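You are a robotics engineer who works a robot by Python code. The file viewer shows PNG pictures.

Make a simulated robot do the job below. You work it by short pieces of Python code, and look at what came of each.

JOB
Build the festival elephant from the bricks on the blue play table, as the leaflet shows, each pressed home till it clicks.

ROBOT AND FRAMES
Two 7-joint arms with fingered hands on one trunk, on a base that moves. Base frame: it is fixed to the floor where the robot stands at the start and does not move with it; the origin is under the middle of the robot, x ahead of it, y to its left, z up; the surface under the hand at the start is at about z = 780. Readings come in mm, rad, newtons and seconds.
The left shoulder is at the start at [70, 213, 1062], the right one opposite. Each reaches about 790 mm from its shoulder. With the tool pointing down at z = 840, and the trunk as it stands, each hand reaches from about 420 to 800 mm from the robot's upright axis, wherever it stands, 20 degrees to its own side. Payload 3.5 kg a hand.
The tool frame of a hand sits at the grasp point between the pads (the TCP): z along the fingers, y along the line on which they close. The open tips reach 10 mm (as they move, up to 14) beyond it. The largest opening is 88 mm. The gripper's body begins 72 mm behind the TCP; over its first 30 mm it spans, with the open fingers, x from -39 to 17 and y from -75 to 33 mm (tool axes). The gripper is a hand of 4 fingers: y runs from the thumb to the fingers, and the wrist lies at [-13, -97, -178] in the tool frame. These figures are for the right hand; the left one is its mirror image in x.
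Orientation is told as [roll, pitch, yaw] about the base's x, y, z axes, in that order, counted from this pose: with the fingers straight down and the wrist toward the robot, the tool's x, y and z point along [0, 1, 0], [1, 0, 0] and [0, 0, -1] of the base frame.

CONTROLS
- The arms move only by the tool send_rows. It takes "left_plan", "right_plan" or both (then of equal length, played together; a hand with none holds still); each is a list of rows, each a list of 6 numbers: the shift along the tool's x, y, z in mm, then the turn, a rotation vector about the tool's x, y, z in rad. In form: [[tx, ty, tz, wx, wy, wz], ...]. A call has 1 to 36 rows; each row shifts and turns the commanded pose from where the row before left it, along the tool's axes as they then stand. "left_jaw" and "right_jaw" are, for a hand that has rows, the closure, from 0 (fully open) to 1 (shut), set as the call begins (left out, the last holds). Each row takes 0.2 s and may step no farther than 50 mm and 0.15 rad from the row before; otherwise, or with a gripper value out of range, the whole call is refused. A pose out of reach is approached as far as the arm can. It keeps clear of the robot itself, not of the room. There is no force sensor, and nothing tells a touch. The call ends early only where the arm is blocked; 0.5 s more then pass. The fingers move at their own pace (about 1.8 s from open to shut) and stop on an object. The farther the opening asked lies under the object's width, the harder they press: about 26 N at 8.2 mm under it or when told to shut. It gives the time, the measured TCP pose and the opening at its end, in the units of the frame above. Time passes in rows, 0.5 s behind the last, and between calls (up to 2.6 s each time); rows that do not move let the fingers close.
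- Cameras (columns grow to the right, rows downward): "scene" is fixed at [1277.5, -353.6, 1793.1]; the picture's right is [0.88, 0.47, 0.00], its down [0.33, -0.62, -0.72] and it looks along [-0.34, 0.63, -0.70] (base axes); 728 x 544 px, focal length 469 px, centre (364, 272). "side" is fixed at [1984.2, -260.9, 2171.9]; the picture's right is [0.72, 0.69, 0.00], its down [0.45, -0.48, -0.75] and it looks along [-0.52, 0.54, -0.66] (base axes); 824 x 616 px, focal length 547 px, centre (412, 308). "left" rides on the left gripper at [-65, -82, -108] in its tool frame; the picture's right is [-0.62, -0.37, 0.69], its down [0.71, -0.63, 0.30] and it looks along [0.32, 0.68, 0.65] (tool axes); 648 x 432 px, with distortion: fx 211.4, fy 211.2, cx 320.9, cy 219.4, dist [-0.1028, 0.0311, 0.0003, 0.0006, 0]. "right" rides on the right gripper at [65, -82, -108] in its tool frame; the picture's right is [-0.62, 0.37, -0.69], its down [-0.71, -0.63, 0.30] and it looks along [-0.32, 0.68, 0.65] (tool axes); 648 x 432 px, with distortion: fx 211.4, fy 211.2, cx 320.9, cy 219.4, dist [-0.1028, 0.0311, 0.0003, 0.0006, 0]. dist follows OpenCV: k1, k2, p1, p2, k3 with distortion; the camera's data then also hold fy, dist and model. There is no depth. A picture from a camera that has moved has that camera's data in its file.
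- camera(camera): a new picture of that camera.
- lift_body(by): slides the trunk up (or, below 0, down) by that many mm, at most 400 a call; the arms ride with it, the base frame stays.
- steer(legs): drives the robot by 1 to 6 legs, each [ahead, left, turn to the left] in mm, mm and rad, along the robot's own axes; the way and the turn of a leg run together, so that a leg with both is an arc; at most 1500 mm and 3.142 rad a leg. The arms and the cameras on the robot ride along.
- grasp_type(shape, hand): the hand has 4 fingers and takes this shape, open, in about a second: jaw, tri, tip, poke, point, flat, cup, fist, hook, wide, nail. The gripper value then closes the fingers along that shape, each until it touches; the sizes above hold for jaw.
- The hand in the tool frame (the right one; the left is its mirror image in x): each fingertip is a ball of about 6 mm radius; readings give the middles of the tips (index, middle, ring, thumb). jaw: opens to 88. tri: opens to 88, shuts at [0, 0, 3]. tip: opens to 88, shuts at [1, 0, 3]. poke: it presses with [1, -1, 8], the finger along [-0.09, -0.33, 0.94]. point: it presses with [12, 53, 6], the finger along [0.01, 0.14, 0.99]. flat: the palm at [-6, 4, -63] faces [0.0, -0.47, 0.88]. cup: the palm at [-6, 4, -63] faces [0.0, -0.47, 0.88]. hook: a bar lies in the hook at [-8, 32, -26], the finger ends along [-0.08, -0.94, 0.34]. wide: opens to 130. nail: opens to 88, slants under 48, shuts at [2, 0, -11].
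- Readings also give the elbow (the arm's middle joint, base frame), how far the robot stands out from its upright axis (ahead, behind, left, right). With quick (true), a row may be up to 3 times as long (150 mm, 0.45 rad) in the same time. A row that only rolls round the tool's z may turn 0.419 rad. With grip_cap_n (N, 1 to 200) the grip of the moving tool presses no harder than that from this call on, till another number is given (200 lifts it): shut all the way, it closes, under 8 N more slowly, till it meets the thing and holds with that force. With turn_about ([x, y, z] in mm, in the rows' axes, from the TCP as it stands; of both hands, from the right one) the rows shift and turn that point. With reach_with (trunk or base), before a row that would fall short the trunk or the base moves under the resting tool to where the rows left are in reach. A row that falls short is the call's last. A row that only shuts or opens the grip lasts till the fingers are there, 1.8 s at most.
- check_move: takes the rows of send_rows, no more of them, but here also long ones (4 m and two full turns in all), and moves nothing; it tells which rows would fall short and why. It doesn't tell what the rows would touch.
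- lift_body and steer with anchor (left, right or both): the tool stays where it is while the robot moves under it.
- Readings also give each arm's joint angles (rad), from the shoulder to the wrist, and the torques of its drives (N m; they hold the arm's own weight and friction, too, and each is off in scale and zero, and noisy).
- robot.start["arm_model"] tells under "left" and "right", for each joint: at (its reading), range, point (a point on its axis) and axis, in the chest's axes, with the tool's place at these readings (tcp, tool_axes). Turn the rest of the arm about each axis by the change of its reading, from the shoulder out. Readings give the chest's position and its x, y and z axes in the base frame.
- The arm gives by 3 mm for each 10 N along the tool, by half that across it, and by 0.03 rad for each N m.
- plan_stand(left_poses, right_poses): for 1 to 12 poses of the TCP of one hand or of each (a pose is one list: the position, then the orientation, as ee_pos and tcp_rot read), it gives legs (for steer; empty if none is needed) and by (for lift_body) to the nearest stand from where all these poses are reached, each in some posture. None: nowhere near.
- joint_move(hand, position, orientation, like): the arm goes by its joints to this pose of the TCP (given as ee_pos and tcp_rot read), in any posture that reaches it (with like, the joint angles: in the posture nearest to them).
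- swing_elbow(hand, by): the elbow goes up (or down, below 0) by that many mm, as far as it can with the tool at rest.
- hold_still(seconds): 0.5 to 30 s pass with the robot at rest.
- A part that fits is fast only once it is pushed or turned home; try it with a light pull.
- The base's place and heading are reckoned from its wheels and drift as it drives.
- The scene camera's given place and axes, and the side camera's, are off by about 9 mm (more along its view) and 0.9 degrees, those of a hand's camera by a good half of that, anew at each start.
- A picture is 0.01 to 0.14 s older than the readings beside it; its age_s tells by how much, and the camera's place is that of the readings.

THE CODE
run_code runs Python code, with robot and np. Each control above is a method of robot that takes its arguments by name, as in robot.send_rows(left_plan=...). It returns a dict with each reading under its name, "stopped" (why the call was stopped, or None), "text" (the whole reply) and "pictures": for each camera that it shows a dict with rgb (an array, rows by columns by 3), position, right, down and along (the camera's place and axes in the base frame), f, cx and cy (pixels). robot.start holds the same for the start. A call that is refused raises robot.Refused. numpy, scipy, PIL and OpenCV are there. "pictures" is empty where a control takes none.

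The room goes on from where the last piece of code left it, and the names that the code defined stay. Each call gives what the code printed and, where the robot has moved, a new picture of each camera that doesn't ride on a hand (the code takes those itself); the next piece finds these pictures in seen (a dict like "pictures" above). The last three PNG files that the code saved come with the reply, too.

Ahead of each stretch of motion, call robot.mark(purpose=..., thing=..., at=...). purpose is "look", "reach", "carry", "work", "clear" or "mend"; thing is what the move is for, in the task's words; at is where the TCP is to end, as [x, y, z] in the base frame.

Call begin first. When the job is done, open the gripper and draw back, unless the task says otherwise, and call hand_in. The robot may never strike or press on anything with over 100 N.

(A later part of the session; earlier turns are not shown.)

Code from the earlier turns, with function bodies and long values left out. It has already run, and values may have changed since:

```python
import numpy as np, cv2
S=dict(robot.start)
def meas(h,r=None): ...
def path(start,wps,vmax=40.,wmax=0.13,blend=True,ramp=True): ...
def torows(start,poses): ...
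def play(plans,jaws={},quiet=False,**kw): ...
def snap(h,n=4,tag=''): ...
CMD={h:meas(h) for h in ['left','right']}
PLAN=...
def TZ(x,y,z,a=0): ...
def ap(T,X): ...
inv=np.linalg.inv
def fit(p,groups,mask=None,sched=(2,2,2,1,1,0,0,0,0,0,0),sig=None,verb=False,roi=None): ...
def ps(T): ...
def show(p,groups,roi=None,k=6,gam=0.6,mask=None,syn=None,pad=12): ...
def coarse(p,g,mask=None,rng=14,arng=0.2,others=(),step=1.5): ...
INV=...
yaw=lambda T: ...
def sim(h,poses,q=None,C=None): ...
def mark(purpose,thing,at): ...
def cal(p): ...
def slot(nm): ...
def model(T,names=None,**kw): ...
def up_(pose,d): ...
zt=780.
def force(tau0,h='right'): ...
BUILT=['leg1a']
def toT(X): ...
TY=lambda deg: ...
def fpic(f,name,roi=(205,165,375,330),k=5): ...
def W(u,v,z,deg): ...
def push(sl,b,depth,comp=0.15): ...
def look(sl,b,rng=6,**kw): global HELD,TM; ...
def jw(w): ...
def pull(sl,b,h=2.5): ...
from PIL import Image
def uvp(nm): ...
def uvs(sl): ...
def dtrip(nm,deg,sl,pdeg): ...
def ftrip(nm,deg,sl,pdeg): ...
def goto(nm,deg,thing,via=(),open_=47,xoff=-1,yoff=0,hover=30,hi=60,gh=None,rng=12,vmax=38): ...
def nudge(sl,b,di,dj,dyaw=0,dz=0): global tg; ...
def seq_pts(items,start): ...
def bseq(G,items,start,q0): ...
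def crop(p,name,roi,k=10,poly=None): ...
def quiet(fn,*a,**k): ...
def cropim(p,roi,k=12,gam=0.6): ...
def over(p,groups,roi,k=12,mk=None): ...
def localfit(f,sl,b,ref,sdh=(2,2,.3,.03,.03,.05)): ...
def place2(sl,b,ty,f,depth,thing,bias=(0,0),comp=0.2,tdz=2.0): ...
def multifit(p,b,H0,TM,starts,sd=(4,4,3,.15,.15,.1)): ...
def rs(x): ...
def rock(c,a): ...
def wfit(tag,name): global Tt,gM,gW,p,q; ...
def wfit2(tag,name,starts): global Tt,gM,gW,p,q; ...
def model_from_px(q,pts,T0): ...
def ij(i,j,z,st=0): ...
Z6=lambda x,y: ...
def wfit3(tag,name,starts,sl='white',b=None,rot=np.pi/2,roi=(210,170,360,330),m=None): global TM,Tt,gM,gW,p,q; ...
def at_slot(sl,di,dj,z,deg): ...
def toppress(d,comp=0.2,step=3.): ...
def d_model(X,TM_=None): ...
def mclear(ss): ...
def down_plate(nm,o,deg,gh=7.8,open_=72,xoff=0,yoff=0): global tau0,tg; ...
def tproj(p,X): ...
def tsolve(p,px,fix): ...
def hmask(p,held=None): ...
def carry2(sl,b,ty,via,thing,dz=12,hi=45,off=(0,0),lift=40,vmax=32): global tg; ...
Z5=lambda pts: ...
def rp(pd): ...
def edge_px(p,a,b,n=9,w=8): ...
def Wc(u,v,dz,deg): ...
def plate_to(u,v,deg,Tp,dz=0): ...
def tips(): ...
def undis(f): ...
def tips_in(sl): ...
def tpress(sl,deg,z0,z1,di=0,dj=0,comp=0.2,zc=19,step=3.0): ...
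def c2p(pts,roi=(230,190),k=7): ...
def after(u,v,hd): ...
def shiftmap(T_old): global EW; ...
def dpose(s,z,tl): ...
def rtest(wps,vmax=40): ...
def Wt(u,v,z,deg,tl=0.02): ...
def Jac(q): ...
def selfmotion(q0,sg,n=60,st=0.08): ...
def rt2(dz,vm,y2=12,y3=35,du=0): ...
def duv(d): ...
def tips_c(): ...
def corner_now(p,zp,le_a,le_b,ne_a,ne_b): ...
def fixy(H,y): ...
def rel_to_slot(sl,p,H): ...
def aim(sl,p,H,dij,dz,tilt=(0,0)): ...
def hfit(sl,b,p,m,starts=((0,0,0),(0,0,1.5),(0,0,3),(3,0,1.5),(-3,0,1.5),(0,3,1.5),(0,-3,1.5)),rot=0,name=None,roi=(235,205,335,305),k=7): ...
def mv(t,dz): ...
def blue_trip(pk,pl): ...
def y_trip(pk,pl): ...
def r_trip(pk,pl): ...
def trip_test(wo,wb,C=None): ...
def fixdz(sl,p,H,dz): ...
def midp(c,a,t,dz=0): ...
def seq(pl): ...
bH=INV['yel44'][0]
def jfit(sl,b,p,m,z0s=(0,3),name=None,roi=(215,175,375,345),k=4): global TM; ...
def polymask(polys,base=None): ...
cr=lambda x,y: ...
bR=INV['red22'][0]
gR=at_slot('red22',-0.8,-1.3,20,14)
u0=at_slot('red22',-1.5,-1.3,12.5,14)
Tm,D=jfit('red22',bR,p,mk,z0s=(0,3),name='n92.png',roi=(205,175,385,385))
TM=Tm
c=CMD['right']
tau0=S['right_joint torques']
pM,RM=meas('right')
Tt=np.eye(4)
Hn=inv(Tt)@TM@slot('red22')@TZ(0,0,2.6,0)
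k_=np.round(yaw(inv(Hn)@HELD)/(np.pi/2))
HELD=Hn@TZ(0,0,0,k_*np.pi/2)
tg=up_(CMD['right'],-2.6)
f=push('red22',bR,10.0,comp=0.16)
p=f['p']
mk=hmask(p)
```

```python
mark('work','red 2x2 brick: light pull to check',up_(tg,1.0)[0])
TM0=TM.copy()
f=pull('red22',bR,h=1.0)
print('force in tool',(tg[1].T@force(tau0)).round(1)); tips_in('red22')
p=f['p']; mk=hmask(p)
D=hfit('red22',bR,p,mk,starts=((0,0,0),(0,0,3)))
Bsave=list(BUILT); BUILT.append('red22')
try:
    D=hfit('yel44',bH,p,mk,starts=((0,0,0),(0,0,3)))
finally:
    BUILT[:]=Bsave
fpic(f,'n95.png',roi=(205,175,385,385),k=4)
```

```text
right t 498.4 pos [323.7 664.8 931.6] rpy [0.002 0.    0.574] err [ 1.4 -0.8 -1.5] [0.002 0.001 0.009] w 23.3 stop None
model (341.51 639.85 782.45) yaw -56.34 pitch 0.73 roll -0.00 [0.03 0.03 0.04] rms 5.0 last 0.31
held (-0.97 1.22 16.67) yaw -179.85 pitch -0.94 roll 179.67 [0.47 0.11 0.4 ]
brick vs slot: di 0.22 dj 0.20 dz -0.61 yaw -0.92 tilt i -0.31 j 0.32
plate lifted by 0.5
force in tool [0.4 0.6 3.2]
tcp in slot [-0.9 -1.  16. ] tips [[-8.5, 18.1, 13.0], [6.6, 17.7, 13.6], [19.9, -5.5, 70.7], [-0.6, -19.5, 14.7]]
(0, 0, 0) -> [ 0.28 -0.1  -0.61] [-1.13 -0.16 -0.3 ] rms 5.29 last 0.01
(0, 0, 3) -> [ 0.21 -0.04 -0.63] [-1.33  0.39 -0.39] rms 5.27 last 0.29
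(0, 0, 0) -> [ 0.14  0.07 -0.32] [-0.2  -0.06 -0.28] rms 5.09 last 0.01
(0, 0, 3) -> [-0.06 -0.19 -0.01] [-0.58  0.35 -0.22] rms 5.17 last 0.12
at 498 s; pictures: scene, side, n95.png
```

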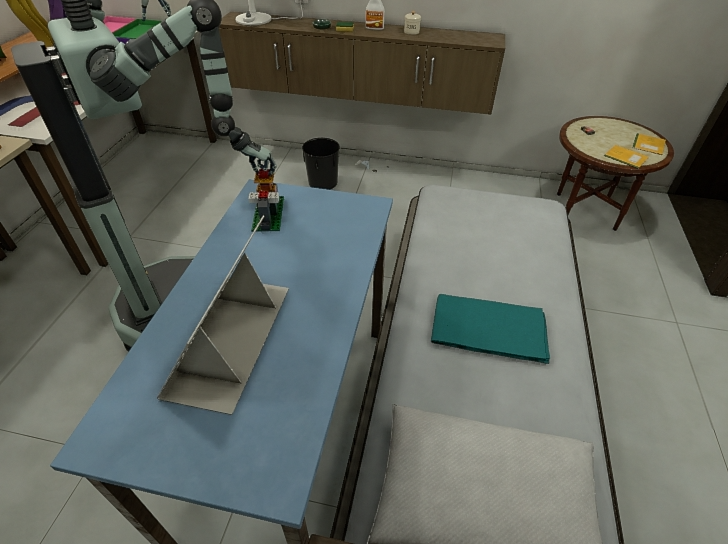

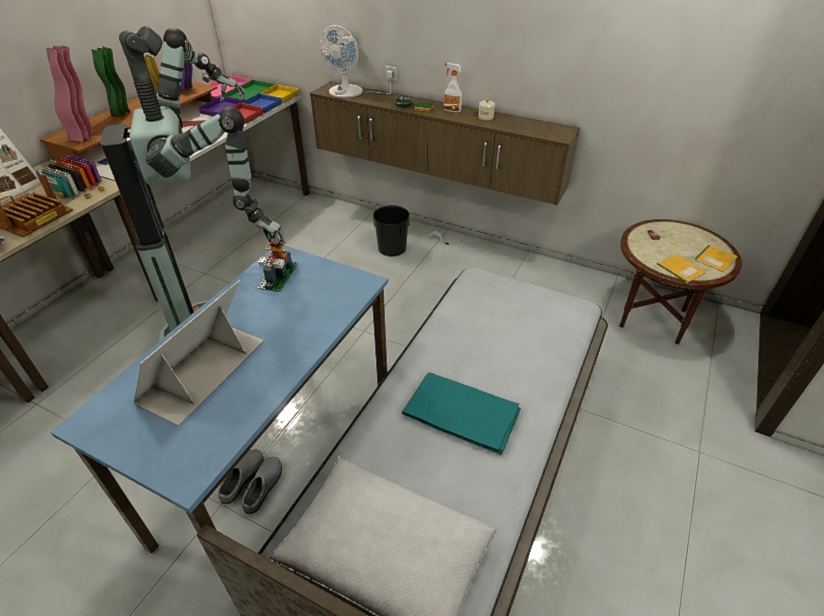

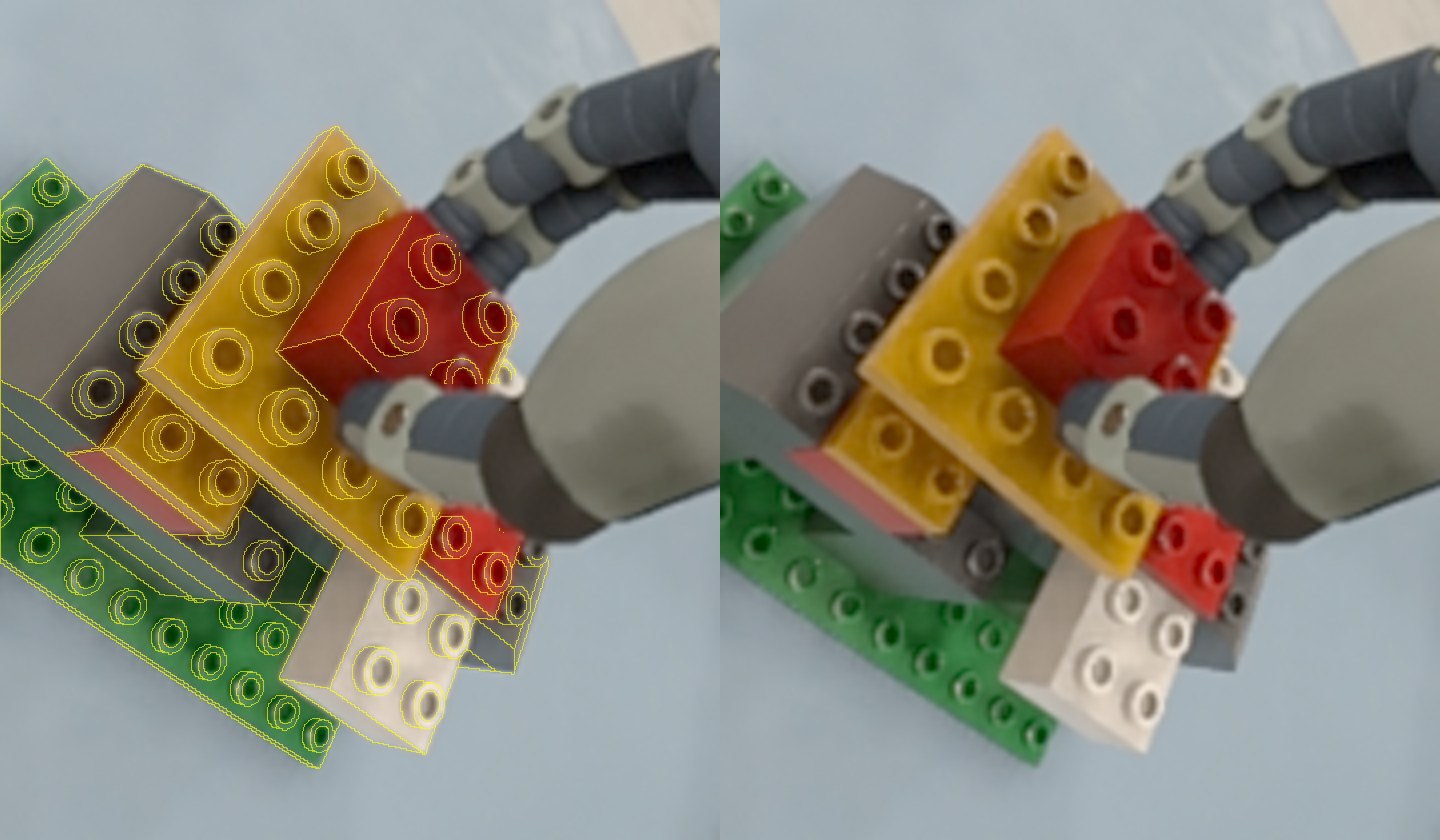

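```python
BUILT.append('red22'); print(len(BUILT))
TMf=TZ(*TM[:2,3],zt+1.5,yaw(TM))
Cc=np.array([65,-82,-108.]); rr=np.array([-0.62,0.37,-0.69]); dd=np.array([-0.71,-0.63,0.30]); al=np.array([-0.32,0.68,0.65])
ptsM=np.array([ap(TMf@slot(n),np.array([a,b,c_],float)) for n in BUILT for a in (-16,16) for b in (-16,16) for c_ in (0,19)])
def viewscore(pose):
    X=(ptsM-pose[0])@pose[1]-Cc
    xy=np.c_[X@rr,X@dd]/(X@al)[:,None]; r2=(xy**2).sum(1)
    px=xy*(1-0.1028*r2+0.0311*r2**2)[:,None]*211.3+[320.9,219.4]
    ins=(px[:,0]>2)&(px[:,0]<645)&(px[:,1]>2)&(px[:,1]<429)
    vis=[ins[i] and mk[int(px[i,1]),int(px[i,0])]==0 for i in range(len(px))]
    return round(np.mean(vis),2), px.min(0).round(0), px.max(0).round(0)
c=up_(CMD['right'],-3)
for u,v,z,dg in [(20,900,1000,14),(40,860,1000,14),(30,880,1020,0),(50,850,1010,20),(0,950,1000,14),(40,900,1040,14),(60,840,1000,30),(0,960,1010,-10),(30,930,1020,-10)]:
    e=W(u,v,z,dg); wp=[up_(c,45),e]
    P=[c]+path(c,wp,38)
    ss=sim('right',P)
    print((u,v,z,dg),viewscore(e),robot.check_move(right_plan=torows(CMD['right'],P))['text'].split('\n')[0][:90],'self %.0f'%min(s['self'] for s in ss),ss[-1]['q'].round(2))
```

```text
20
(20, 900, 1000, 14) (np.float64(0.84), array([230., 164.]), array([336., 265.])) right hand would fall short: row 4, 5, 6, 7 (row 4: joint 4 at its end (1 is at the should self 16 [ 1.81 -0.37 -1.03  2.48 -1.06  0.73  0.11]
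(40, 860, 1000, 14) (np.float64(0.98), array([206., 141.]), array([318., 254.])) right hand would fall short: row 4, 5, 6, 7 (row 4: joint 4 at its end (1 is at the should self 22 [ 1.78  0.04 -1.16  2.48 -1.44  0.69 -0.48]
(30, 880, 1020, 0) (np.float64(0.99), array([191., 146.]), array([308., 245.])) right hand would fall short: row 4, 5, 6, 7 (row 4: joint 4 at its end (1 is at the should self 54 [2.23 1.05 0.62 2.48 1.44 0.51 0.56]
(50, 850, 1010, 20) (np.float64(0.99), array([205., 146.]), array([311., 259.])) right hand would fall short: row 4, 5, 6, 7 (row 4: joint 4 at its end (1 is at the should self 26 [ 1.94  0.23 -1.18  2.48 -1.44  0.53 -0.78]
(0, 950, 1000, 14) (np.float64(0.64), array([255., 191.]), array([355., 279.])) right hand would fall short: row 4, 5, 6, 7 (row 4: joint 4 at its end (1 is at the should self 52 [1.95 0.54 0.78 2.48 1.44 0.58 0.9 ]
(40, 900, 1040, 14) (np.float64(0.99), array([211., 182.]), array([314., 274.])) right hand would fall short: row 4, 5, 6, 7 (row 4: joint 4 at its end (1 is at the should self 14 [ 1.99 -0.37 -1.2   2.48 -1.13  0.43  0.03]
(60, 840, 1000, 30) (np.float64(0.99), array([217., 147.]), array([315., 265.])) right hand would fall short: row 5, 6, 7 (row 5: joint 4 at its end (1 is at the shoulder) self 37 [ 2.04  0.44 -1.16  2.48 -1.44  0.44 -1.15]
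(0, 960, 1010, -10) (np.float64(0.83), array([231., 166.]), array([337., 244.])) right hand would fall short: row 5, 6, 7, 8 (row 5: joint 4 at its end (1 is at the should self 32 [2.06 0.22 0.79 2.48 1.44 0.15 1.5 ]
(30, 930, 1020, -10) (np.float64(0.94), array([203., 168.]), array([318., 249.])) right hand would fall short: row 5, 6, 7 (row 5: joint 4 at its end (1 is at the shoulder) self 53 [2.14 0.49 0.7  2.48 1.44 0.25 1.23]
at 498 s; pictures: scene, side
```

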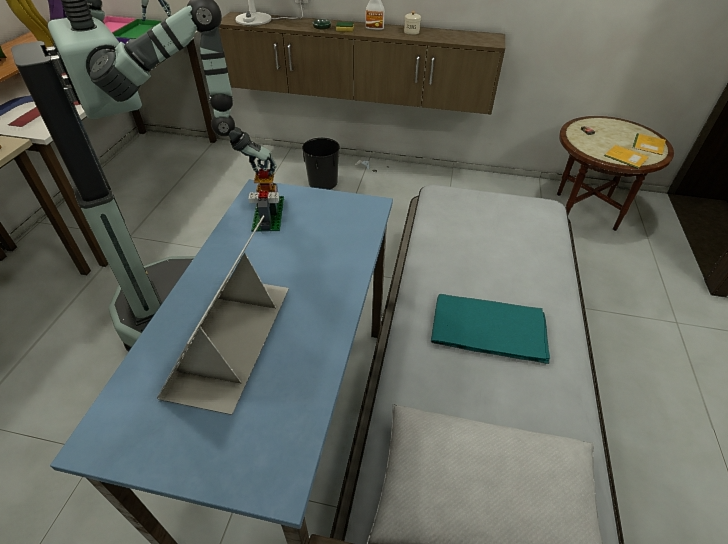

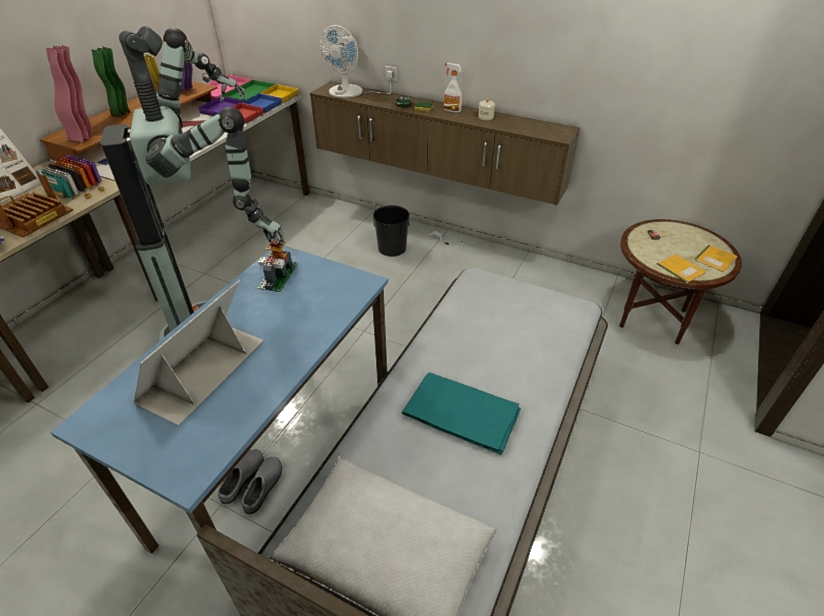

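```python
for u,v,z,dg in [(90,760,950,45),(80,760,960,50),(70,750,950,55),(100,770,975,45),(60,740,940,60)]:
    e=W(u,v,z,dg); wp=[up_(c,42),W(125,880,985,25),e]
    P=[c]+path(c,wp,38)
    ss=sim('right',P)
    print((u,v,z,dg),viewscore(e),robot.check_move(right_plan=torows(CMD['right'],P))['text'].split('\n')[0][:90],'self %.0f leaf %.0f'%(min(s['self'] for s in ss),min(s['leaf'] for s in ss)),ss[-1]['q'].round(2),'q4max %.2f'%max(s['q'][3] for s in ss),mclear(ss))
```

```text
(90, 760, 950, 45) (np.float64(1.0), array([235.,  81.]), array([323., 225.])) every row is in reach self 62 leaf 169 [ 2.67  0.94 -1.32  2.27 -0.92  0.16 -1.56] q4max 2.45 [0, 5, 26, 36, 53, 69, 73, 82, 87]
(80, 760, 960, 50) (np.float64(1.0), array([249., 100.]), array([333., 232.])) every row is in reach self 62 leaf 180 [ 2.7   0.91 -1.38  2.29 -0.93  0.07 -1.64] q4max 2.45 [0, 5, 26, 37, 54, 70, 79, 92, 98]
(70, 750, 950, 55) (np.float64(0.98), array([268., 103.]), array([350., 230.])) every row is in reach self 62 leaf 176 [ 2.68  0.96 -1.4   2.25 -0.97  0.   -1.73] q4max 2.45 [0, 5, 25, 35, 50, 64, 74, 80, 95, 101]
(100, 770, 975, 45) (np.float64(1.0), array([223.,  98.]), array([306., 236.])) every row is in reach self 62 leaf 180 [ 2.73  0.83 -1.32  2.31 -0.87  0.13 -1.49] q4max 2.45 [0, 4, 25, 34, 51, 71, 84, 92, 96]
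(60, 740, 940, 60) (np.float64(0.92), array([286., 109.]), array([367., 230.])) every row is in reach self 62 leaf 174 [ 2.65  1.   -1.42  2.2  -0.99 -0.06 -1.81] q4max 2.45 [0, 5, 27, 39, 54, 65, 71, 81, 100, 108]
at 498 s; pictures: scene, side
```

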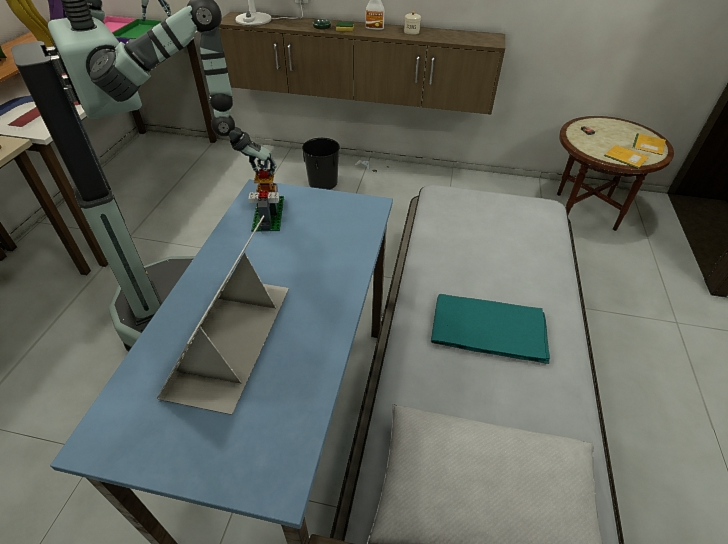

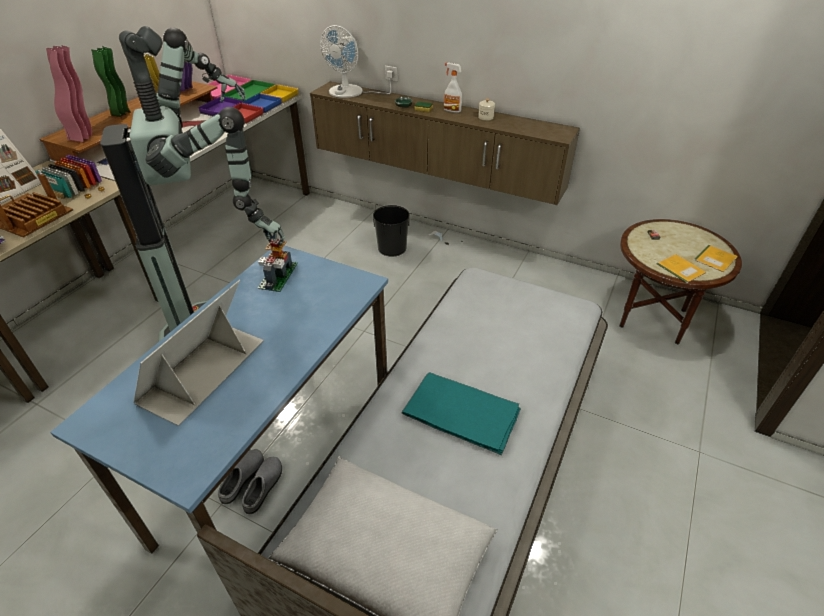

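```python
e=W(75,750,960,52)
mark('clear','festival elephant',e[0])
c=up_(CMD['right'],-3.0)
r=play({'right':[c]})
wp=[up_(c,42),W(125,880,985,25),e]
P=[c,c]+path(c,wp,38)
r=play({'right':P},{'right':0.0})
print(S['right_width'], S.get('left_width'))
p=snap('right',6,'final')
Image.fromarray(cropim(p,(225,70,375,250),6).astype(np.uint8)).save('n96.png')
```

```text
right t 499.4 pos [323.3 665.5 930.4] rpy [ 0.004 -0.001  0.574] err [ 1.  -0.1  0.3] [0.004 0.001 0.009] w 23.3 stop None
right t 503.7 pos [328.1 451.4 958.3] rpy [0.005 0.    1.248] err [ 1.5 -0.8 -1.7] [0.002 0.005 0.005] w 85.2 stop None
85.2 87.6
at 504 s; pictures: scene, side, n96.png
```

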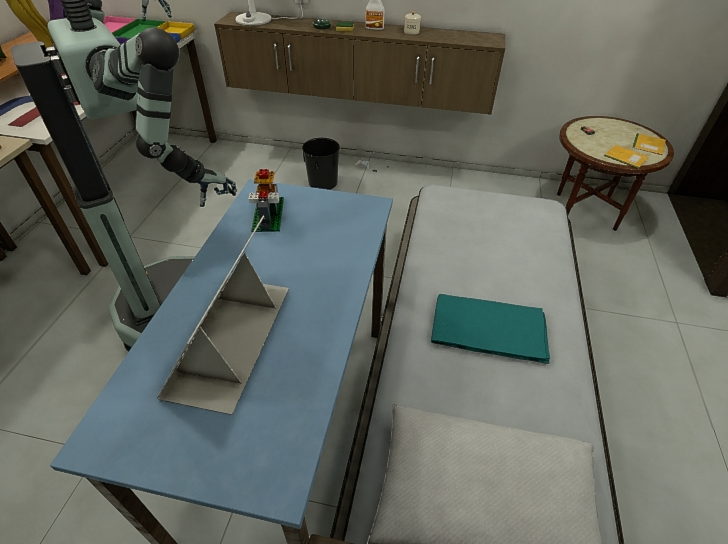

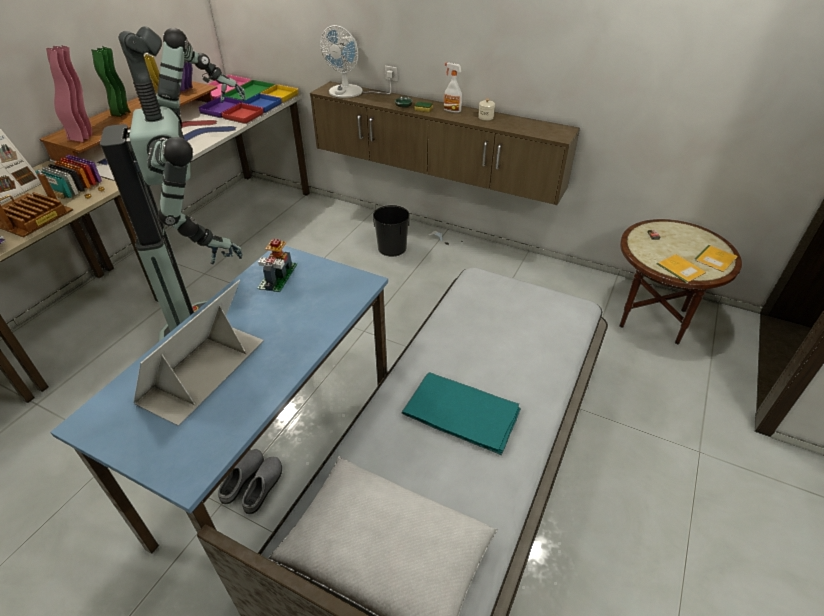

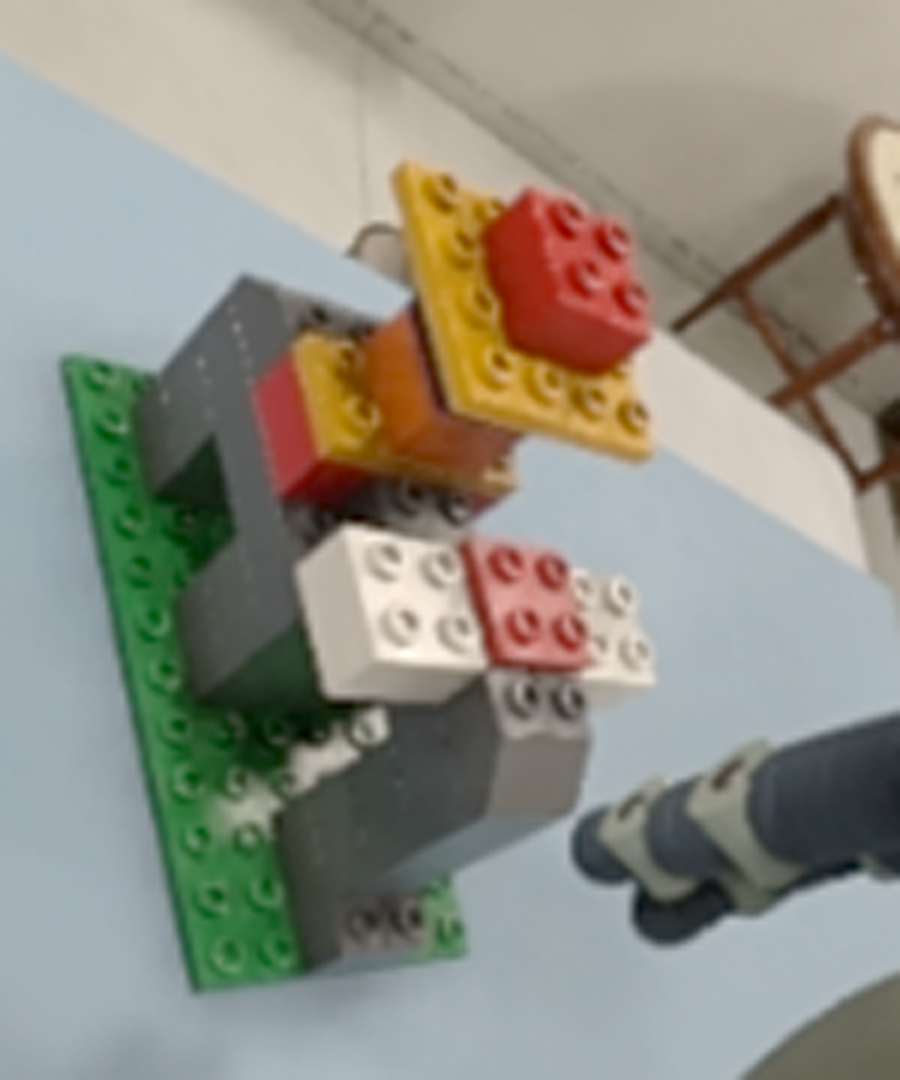

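```python
mk=hmask(p); q=cal(p)
g=model(TMf,sd=[10,10,4,.02,.02,.1]); coarse(q,g,mk,rng=8,arng=0.04,step=1.); i=fit(q,[g],mk,sched=(1,1,0,0,0,0)); print('model',ps(g['T']),'rms %.1f'%i['rms'], toT(g['T'][:3,3]).round(1), round(np.degrees(yaw(g['T'])-TY(0)),1))
TM=g['T']
r2=show(q,[g],roi=(225,70,375,250),k=5,mask=mk); r2=r2[0] if isinstance(r2,(tuple,list)) else r2
Image.fromarray(np.hstack([r2,cropim(p,(225,70,375,250),5)]).astype(np.uint8)).save('n97.png')
for sl in ('red22','yel44','white','redpl'):
    print(sl)
    b_=INV[sl][0]
    i0,i1,j0,j1=PLAN[sl][:4]
    rot=0 if (b_['nx'],b_['ny'])==(i1-i0,j1-j0) else np.pi/2
    hfit(sl,b_,p,mk,starts=((0,0,0),(0,0,3)),rot=rot)
a=robot.start['pictures']['scene']['rgb']; b=robot.camera(camera='scene')['pictures']['scene']['rgb']
a2=robot.start['pictures']['side']['rgb']; b2=robot.camera(camera='side')['pictures']['side']['rgb']
Image.fromarray(np.hstack([a,b])).save('n98.png'); Image.fromarray(np.hstack([a2,b2])).save('n99.png')
```

```text
model (341.40 637.84 781.28) yaw -56.43 pitch -0.13 roll -0.15 rms 8.6 [150.1 920.4 781.3] -75.7
red22
(0, 0, 0) -> [-0.07  0.03 -0.03] [-0.27  0.24  0.06] rms 8.81 last 0.01
(0, 0, 3) -> [-0.06  0.04 -0.01] [-0.21  0.28  0.07] rms 8.85 last 0.01
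yel44
(0, 0, 0) -> [-0.19  0.03 -0.07] [ 0.01  0.01 -0.2 ] rms 9.46 last 0.01
(0, 0, 3) -> [-0.18  0.05 -0.04] [ 0.05 -0.03 -0.21] rms 9.44 last 0.01
white
(0, 0, 0) -> [-0.08 -0.28  0.31] [-0.03  0.68  0.26] rms 9.71 last 0.01
(0, 0, 3) -> [-0.09 -0.29  0.33] [-0.06  0.75  0.26] rms 9.65 last 0.01
redpl
(0, 0, 0) -> [ 0.07  0.04 -0.02] [-0.01  0.17  0.32] rms 9.36 last 0.01
(0, 0, 3) -> [0.08 0.05 0.04] [0.17 0.15 0.3 ] rms 9.33 last 0.01
at 504 s; pictures: n97.png, n98.png, n99.png
```

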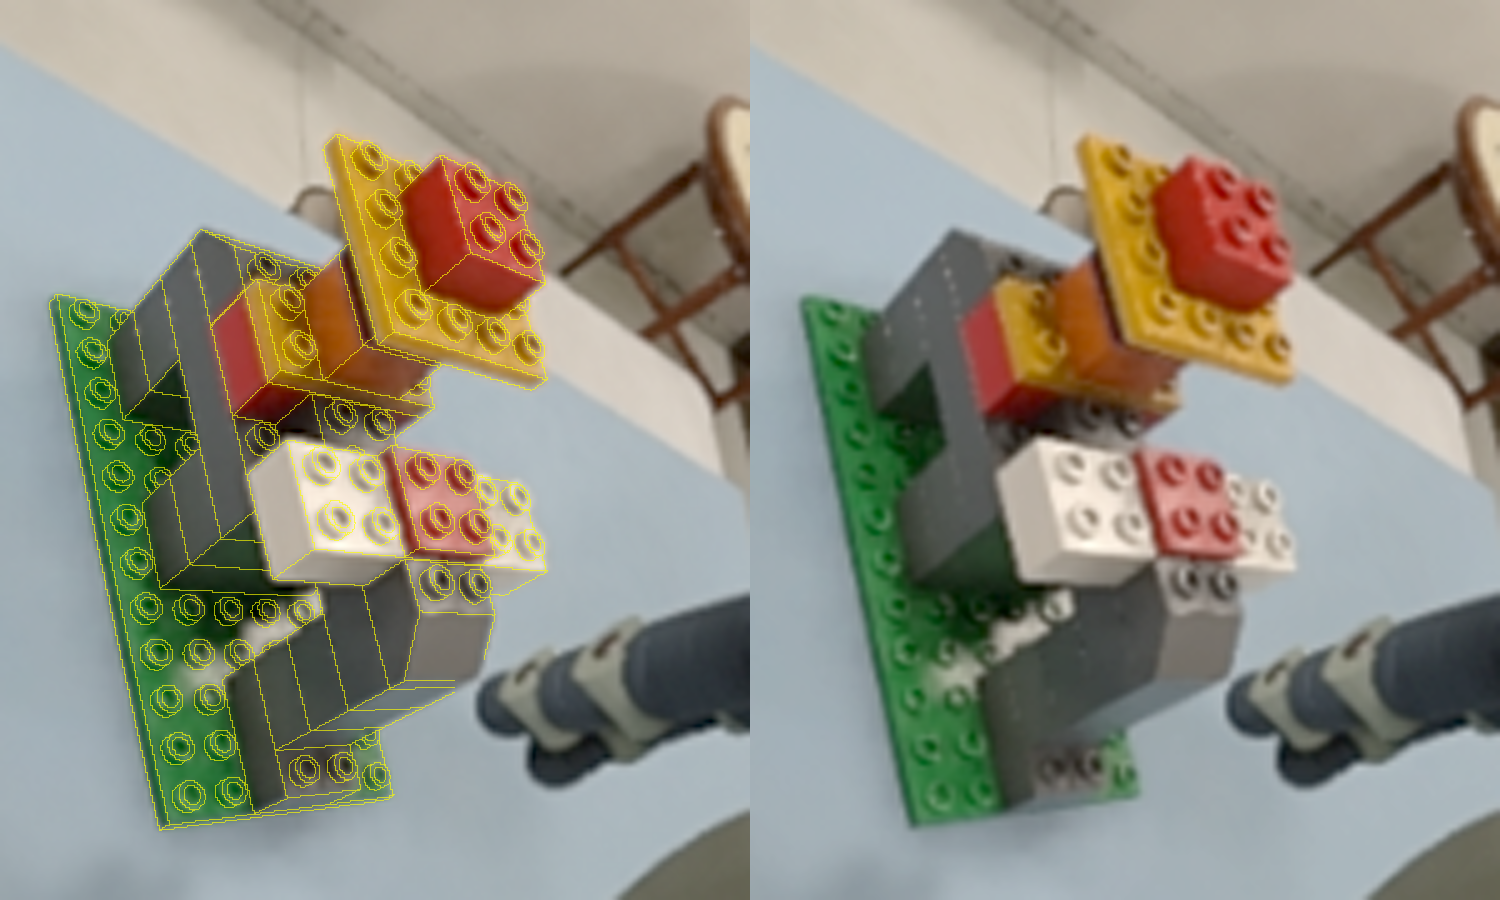

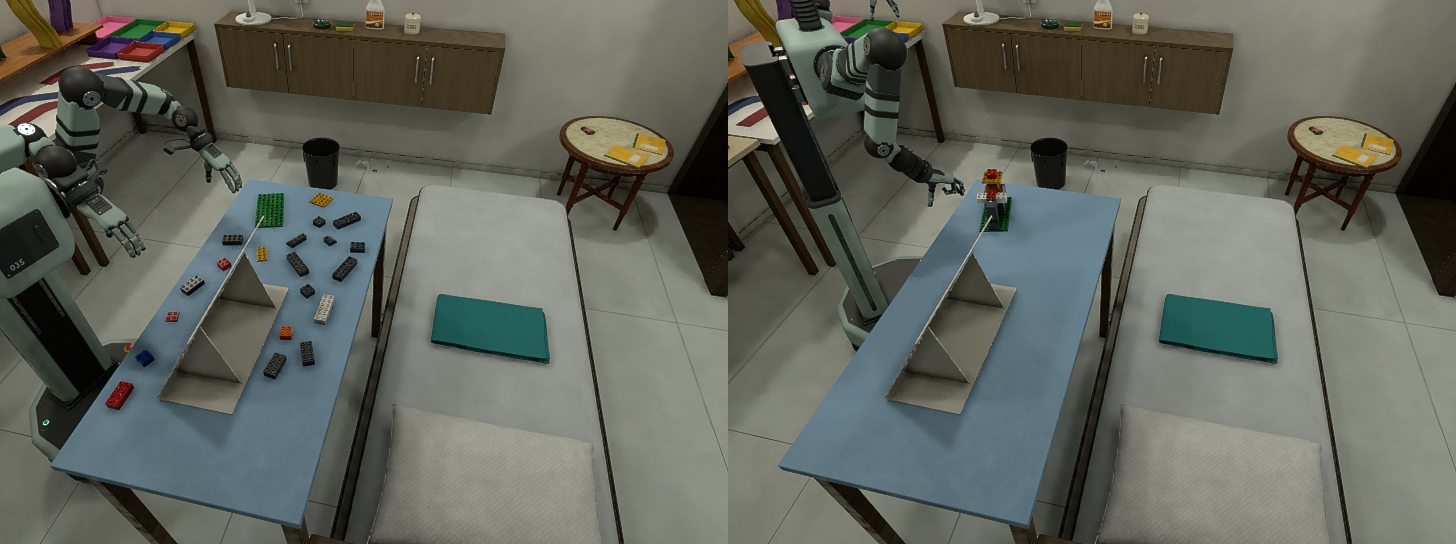

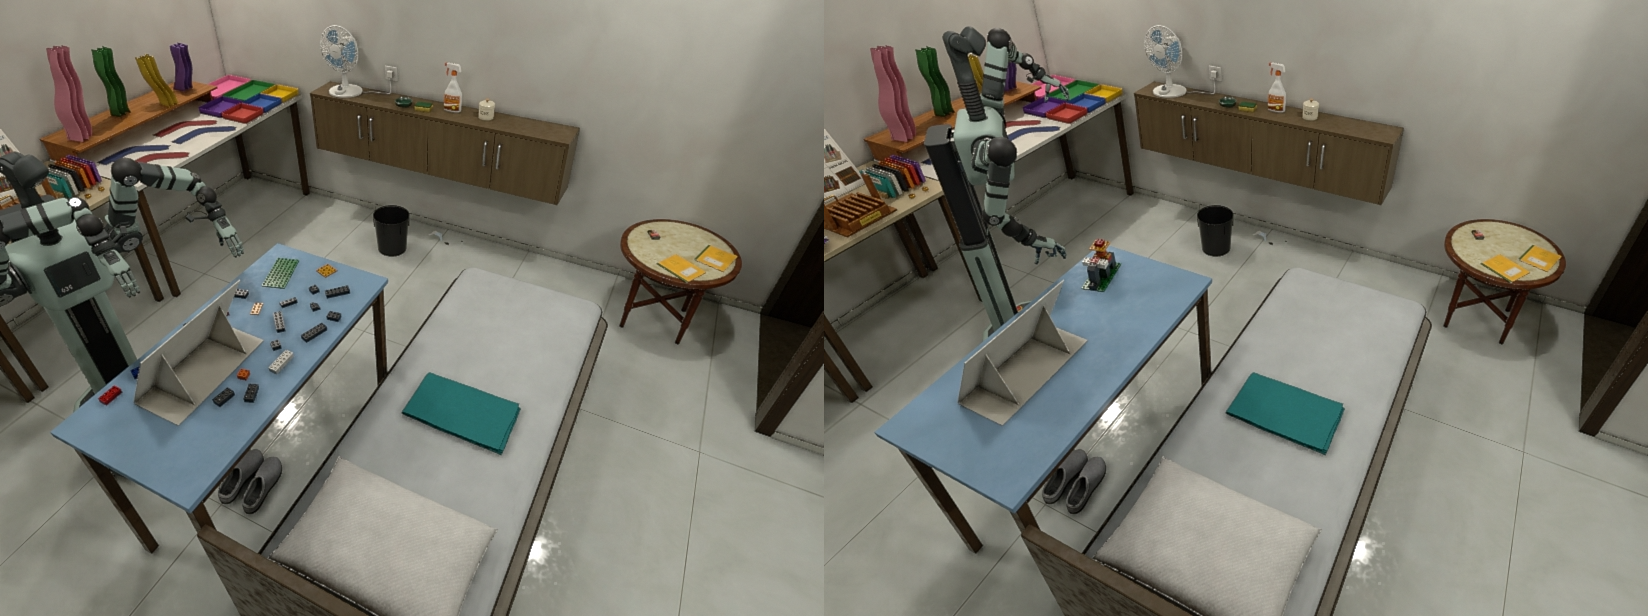

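Request:
hand_in()

```text
Handed in.
```

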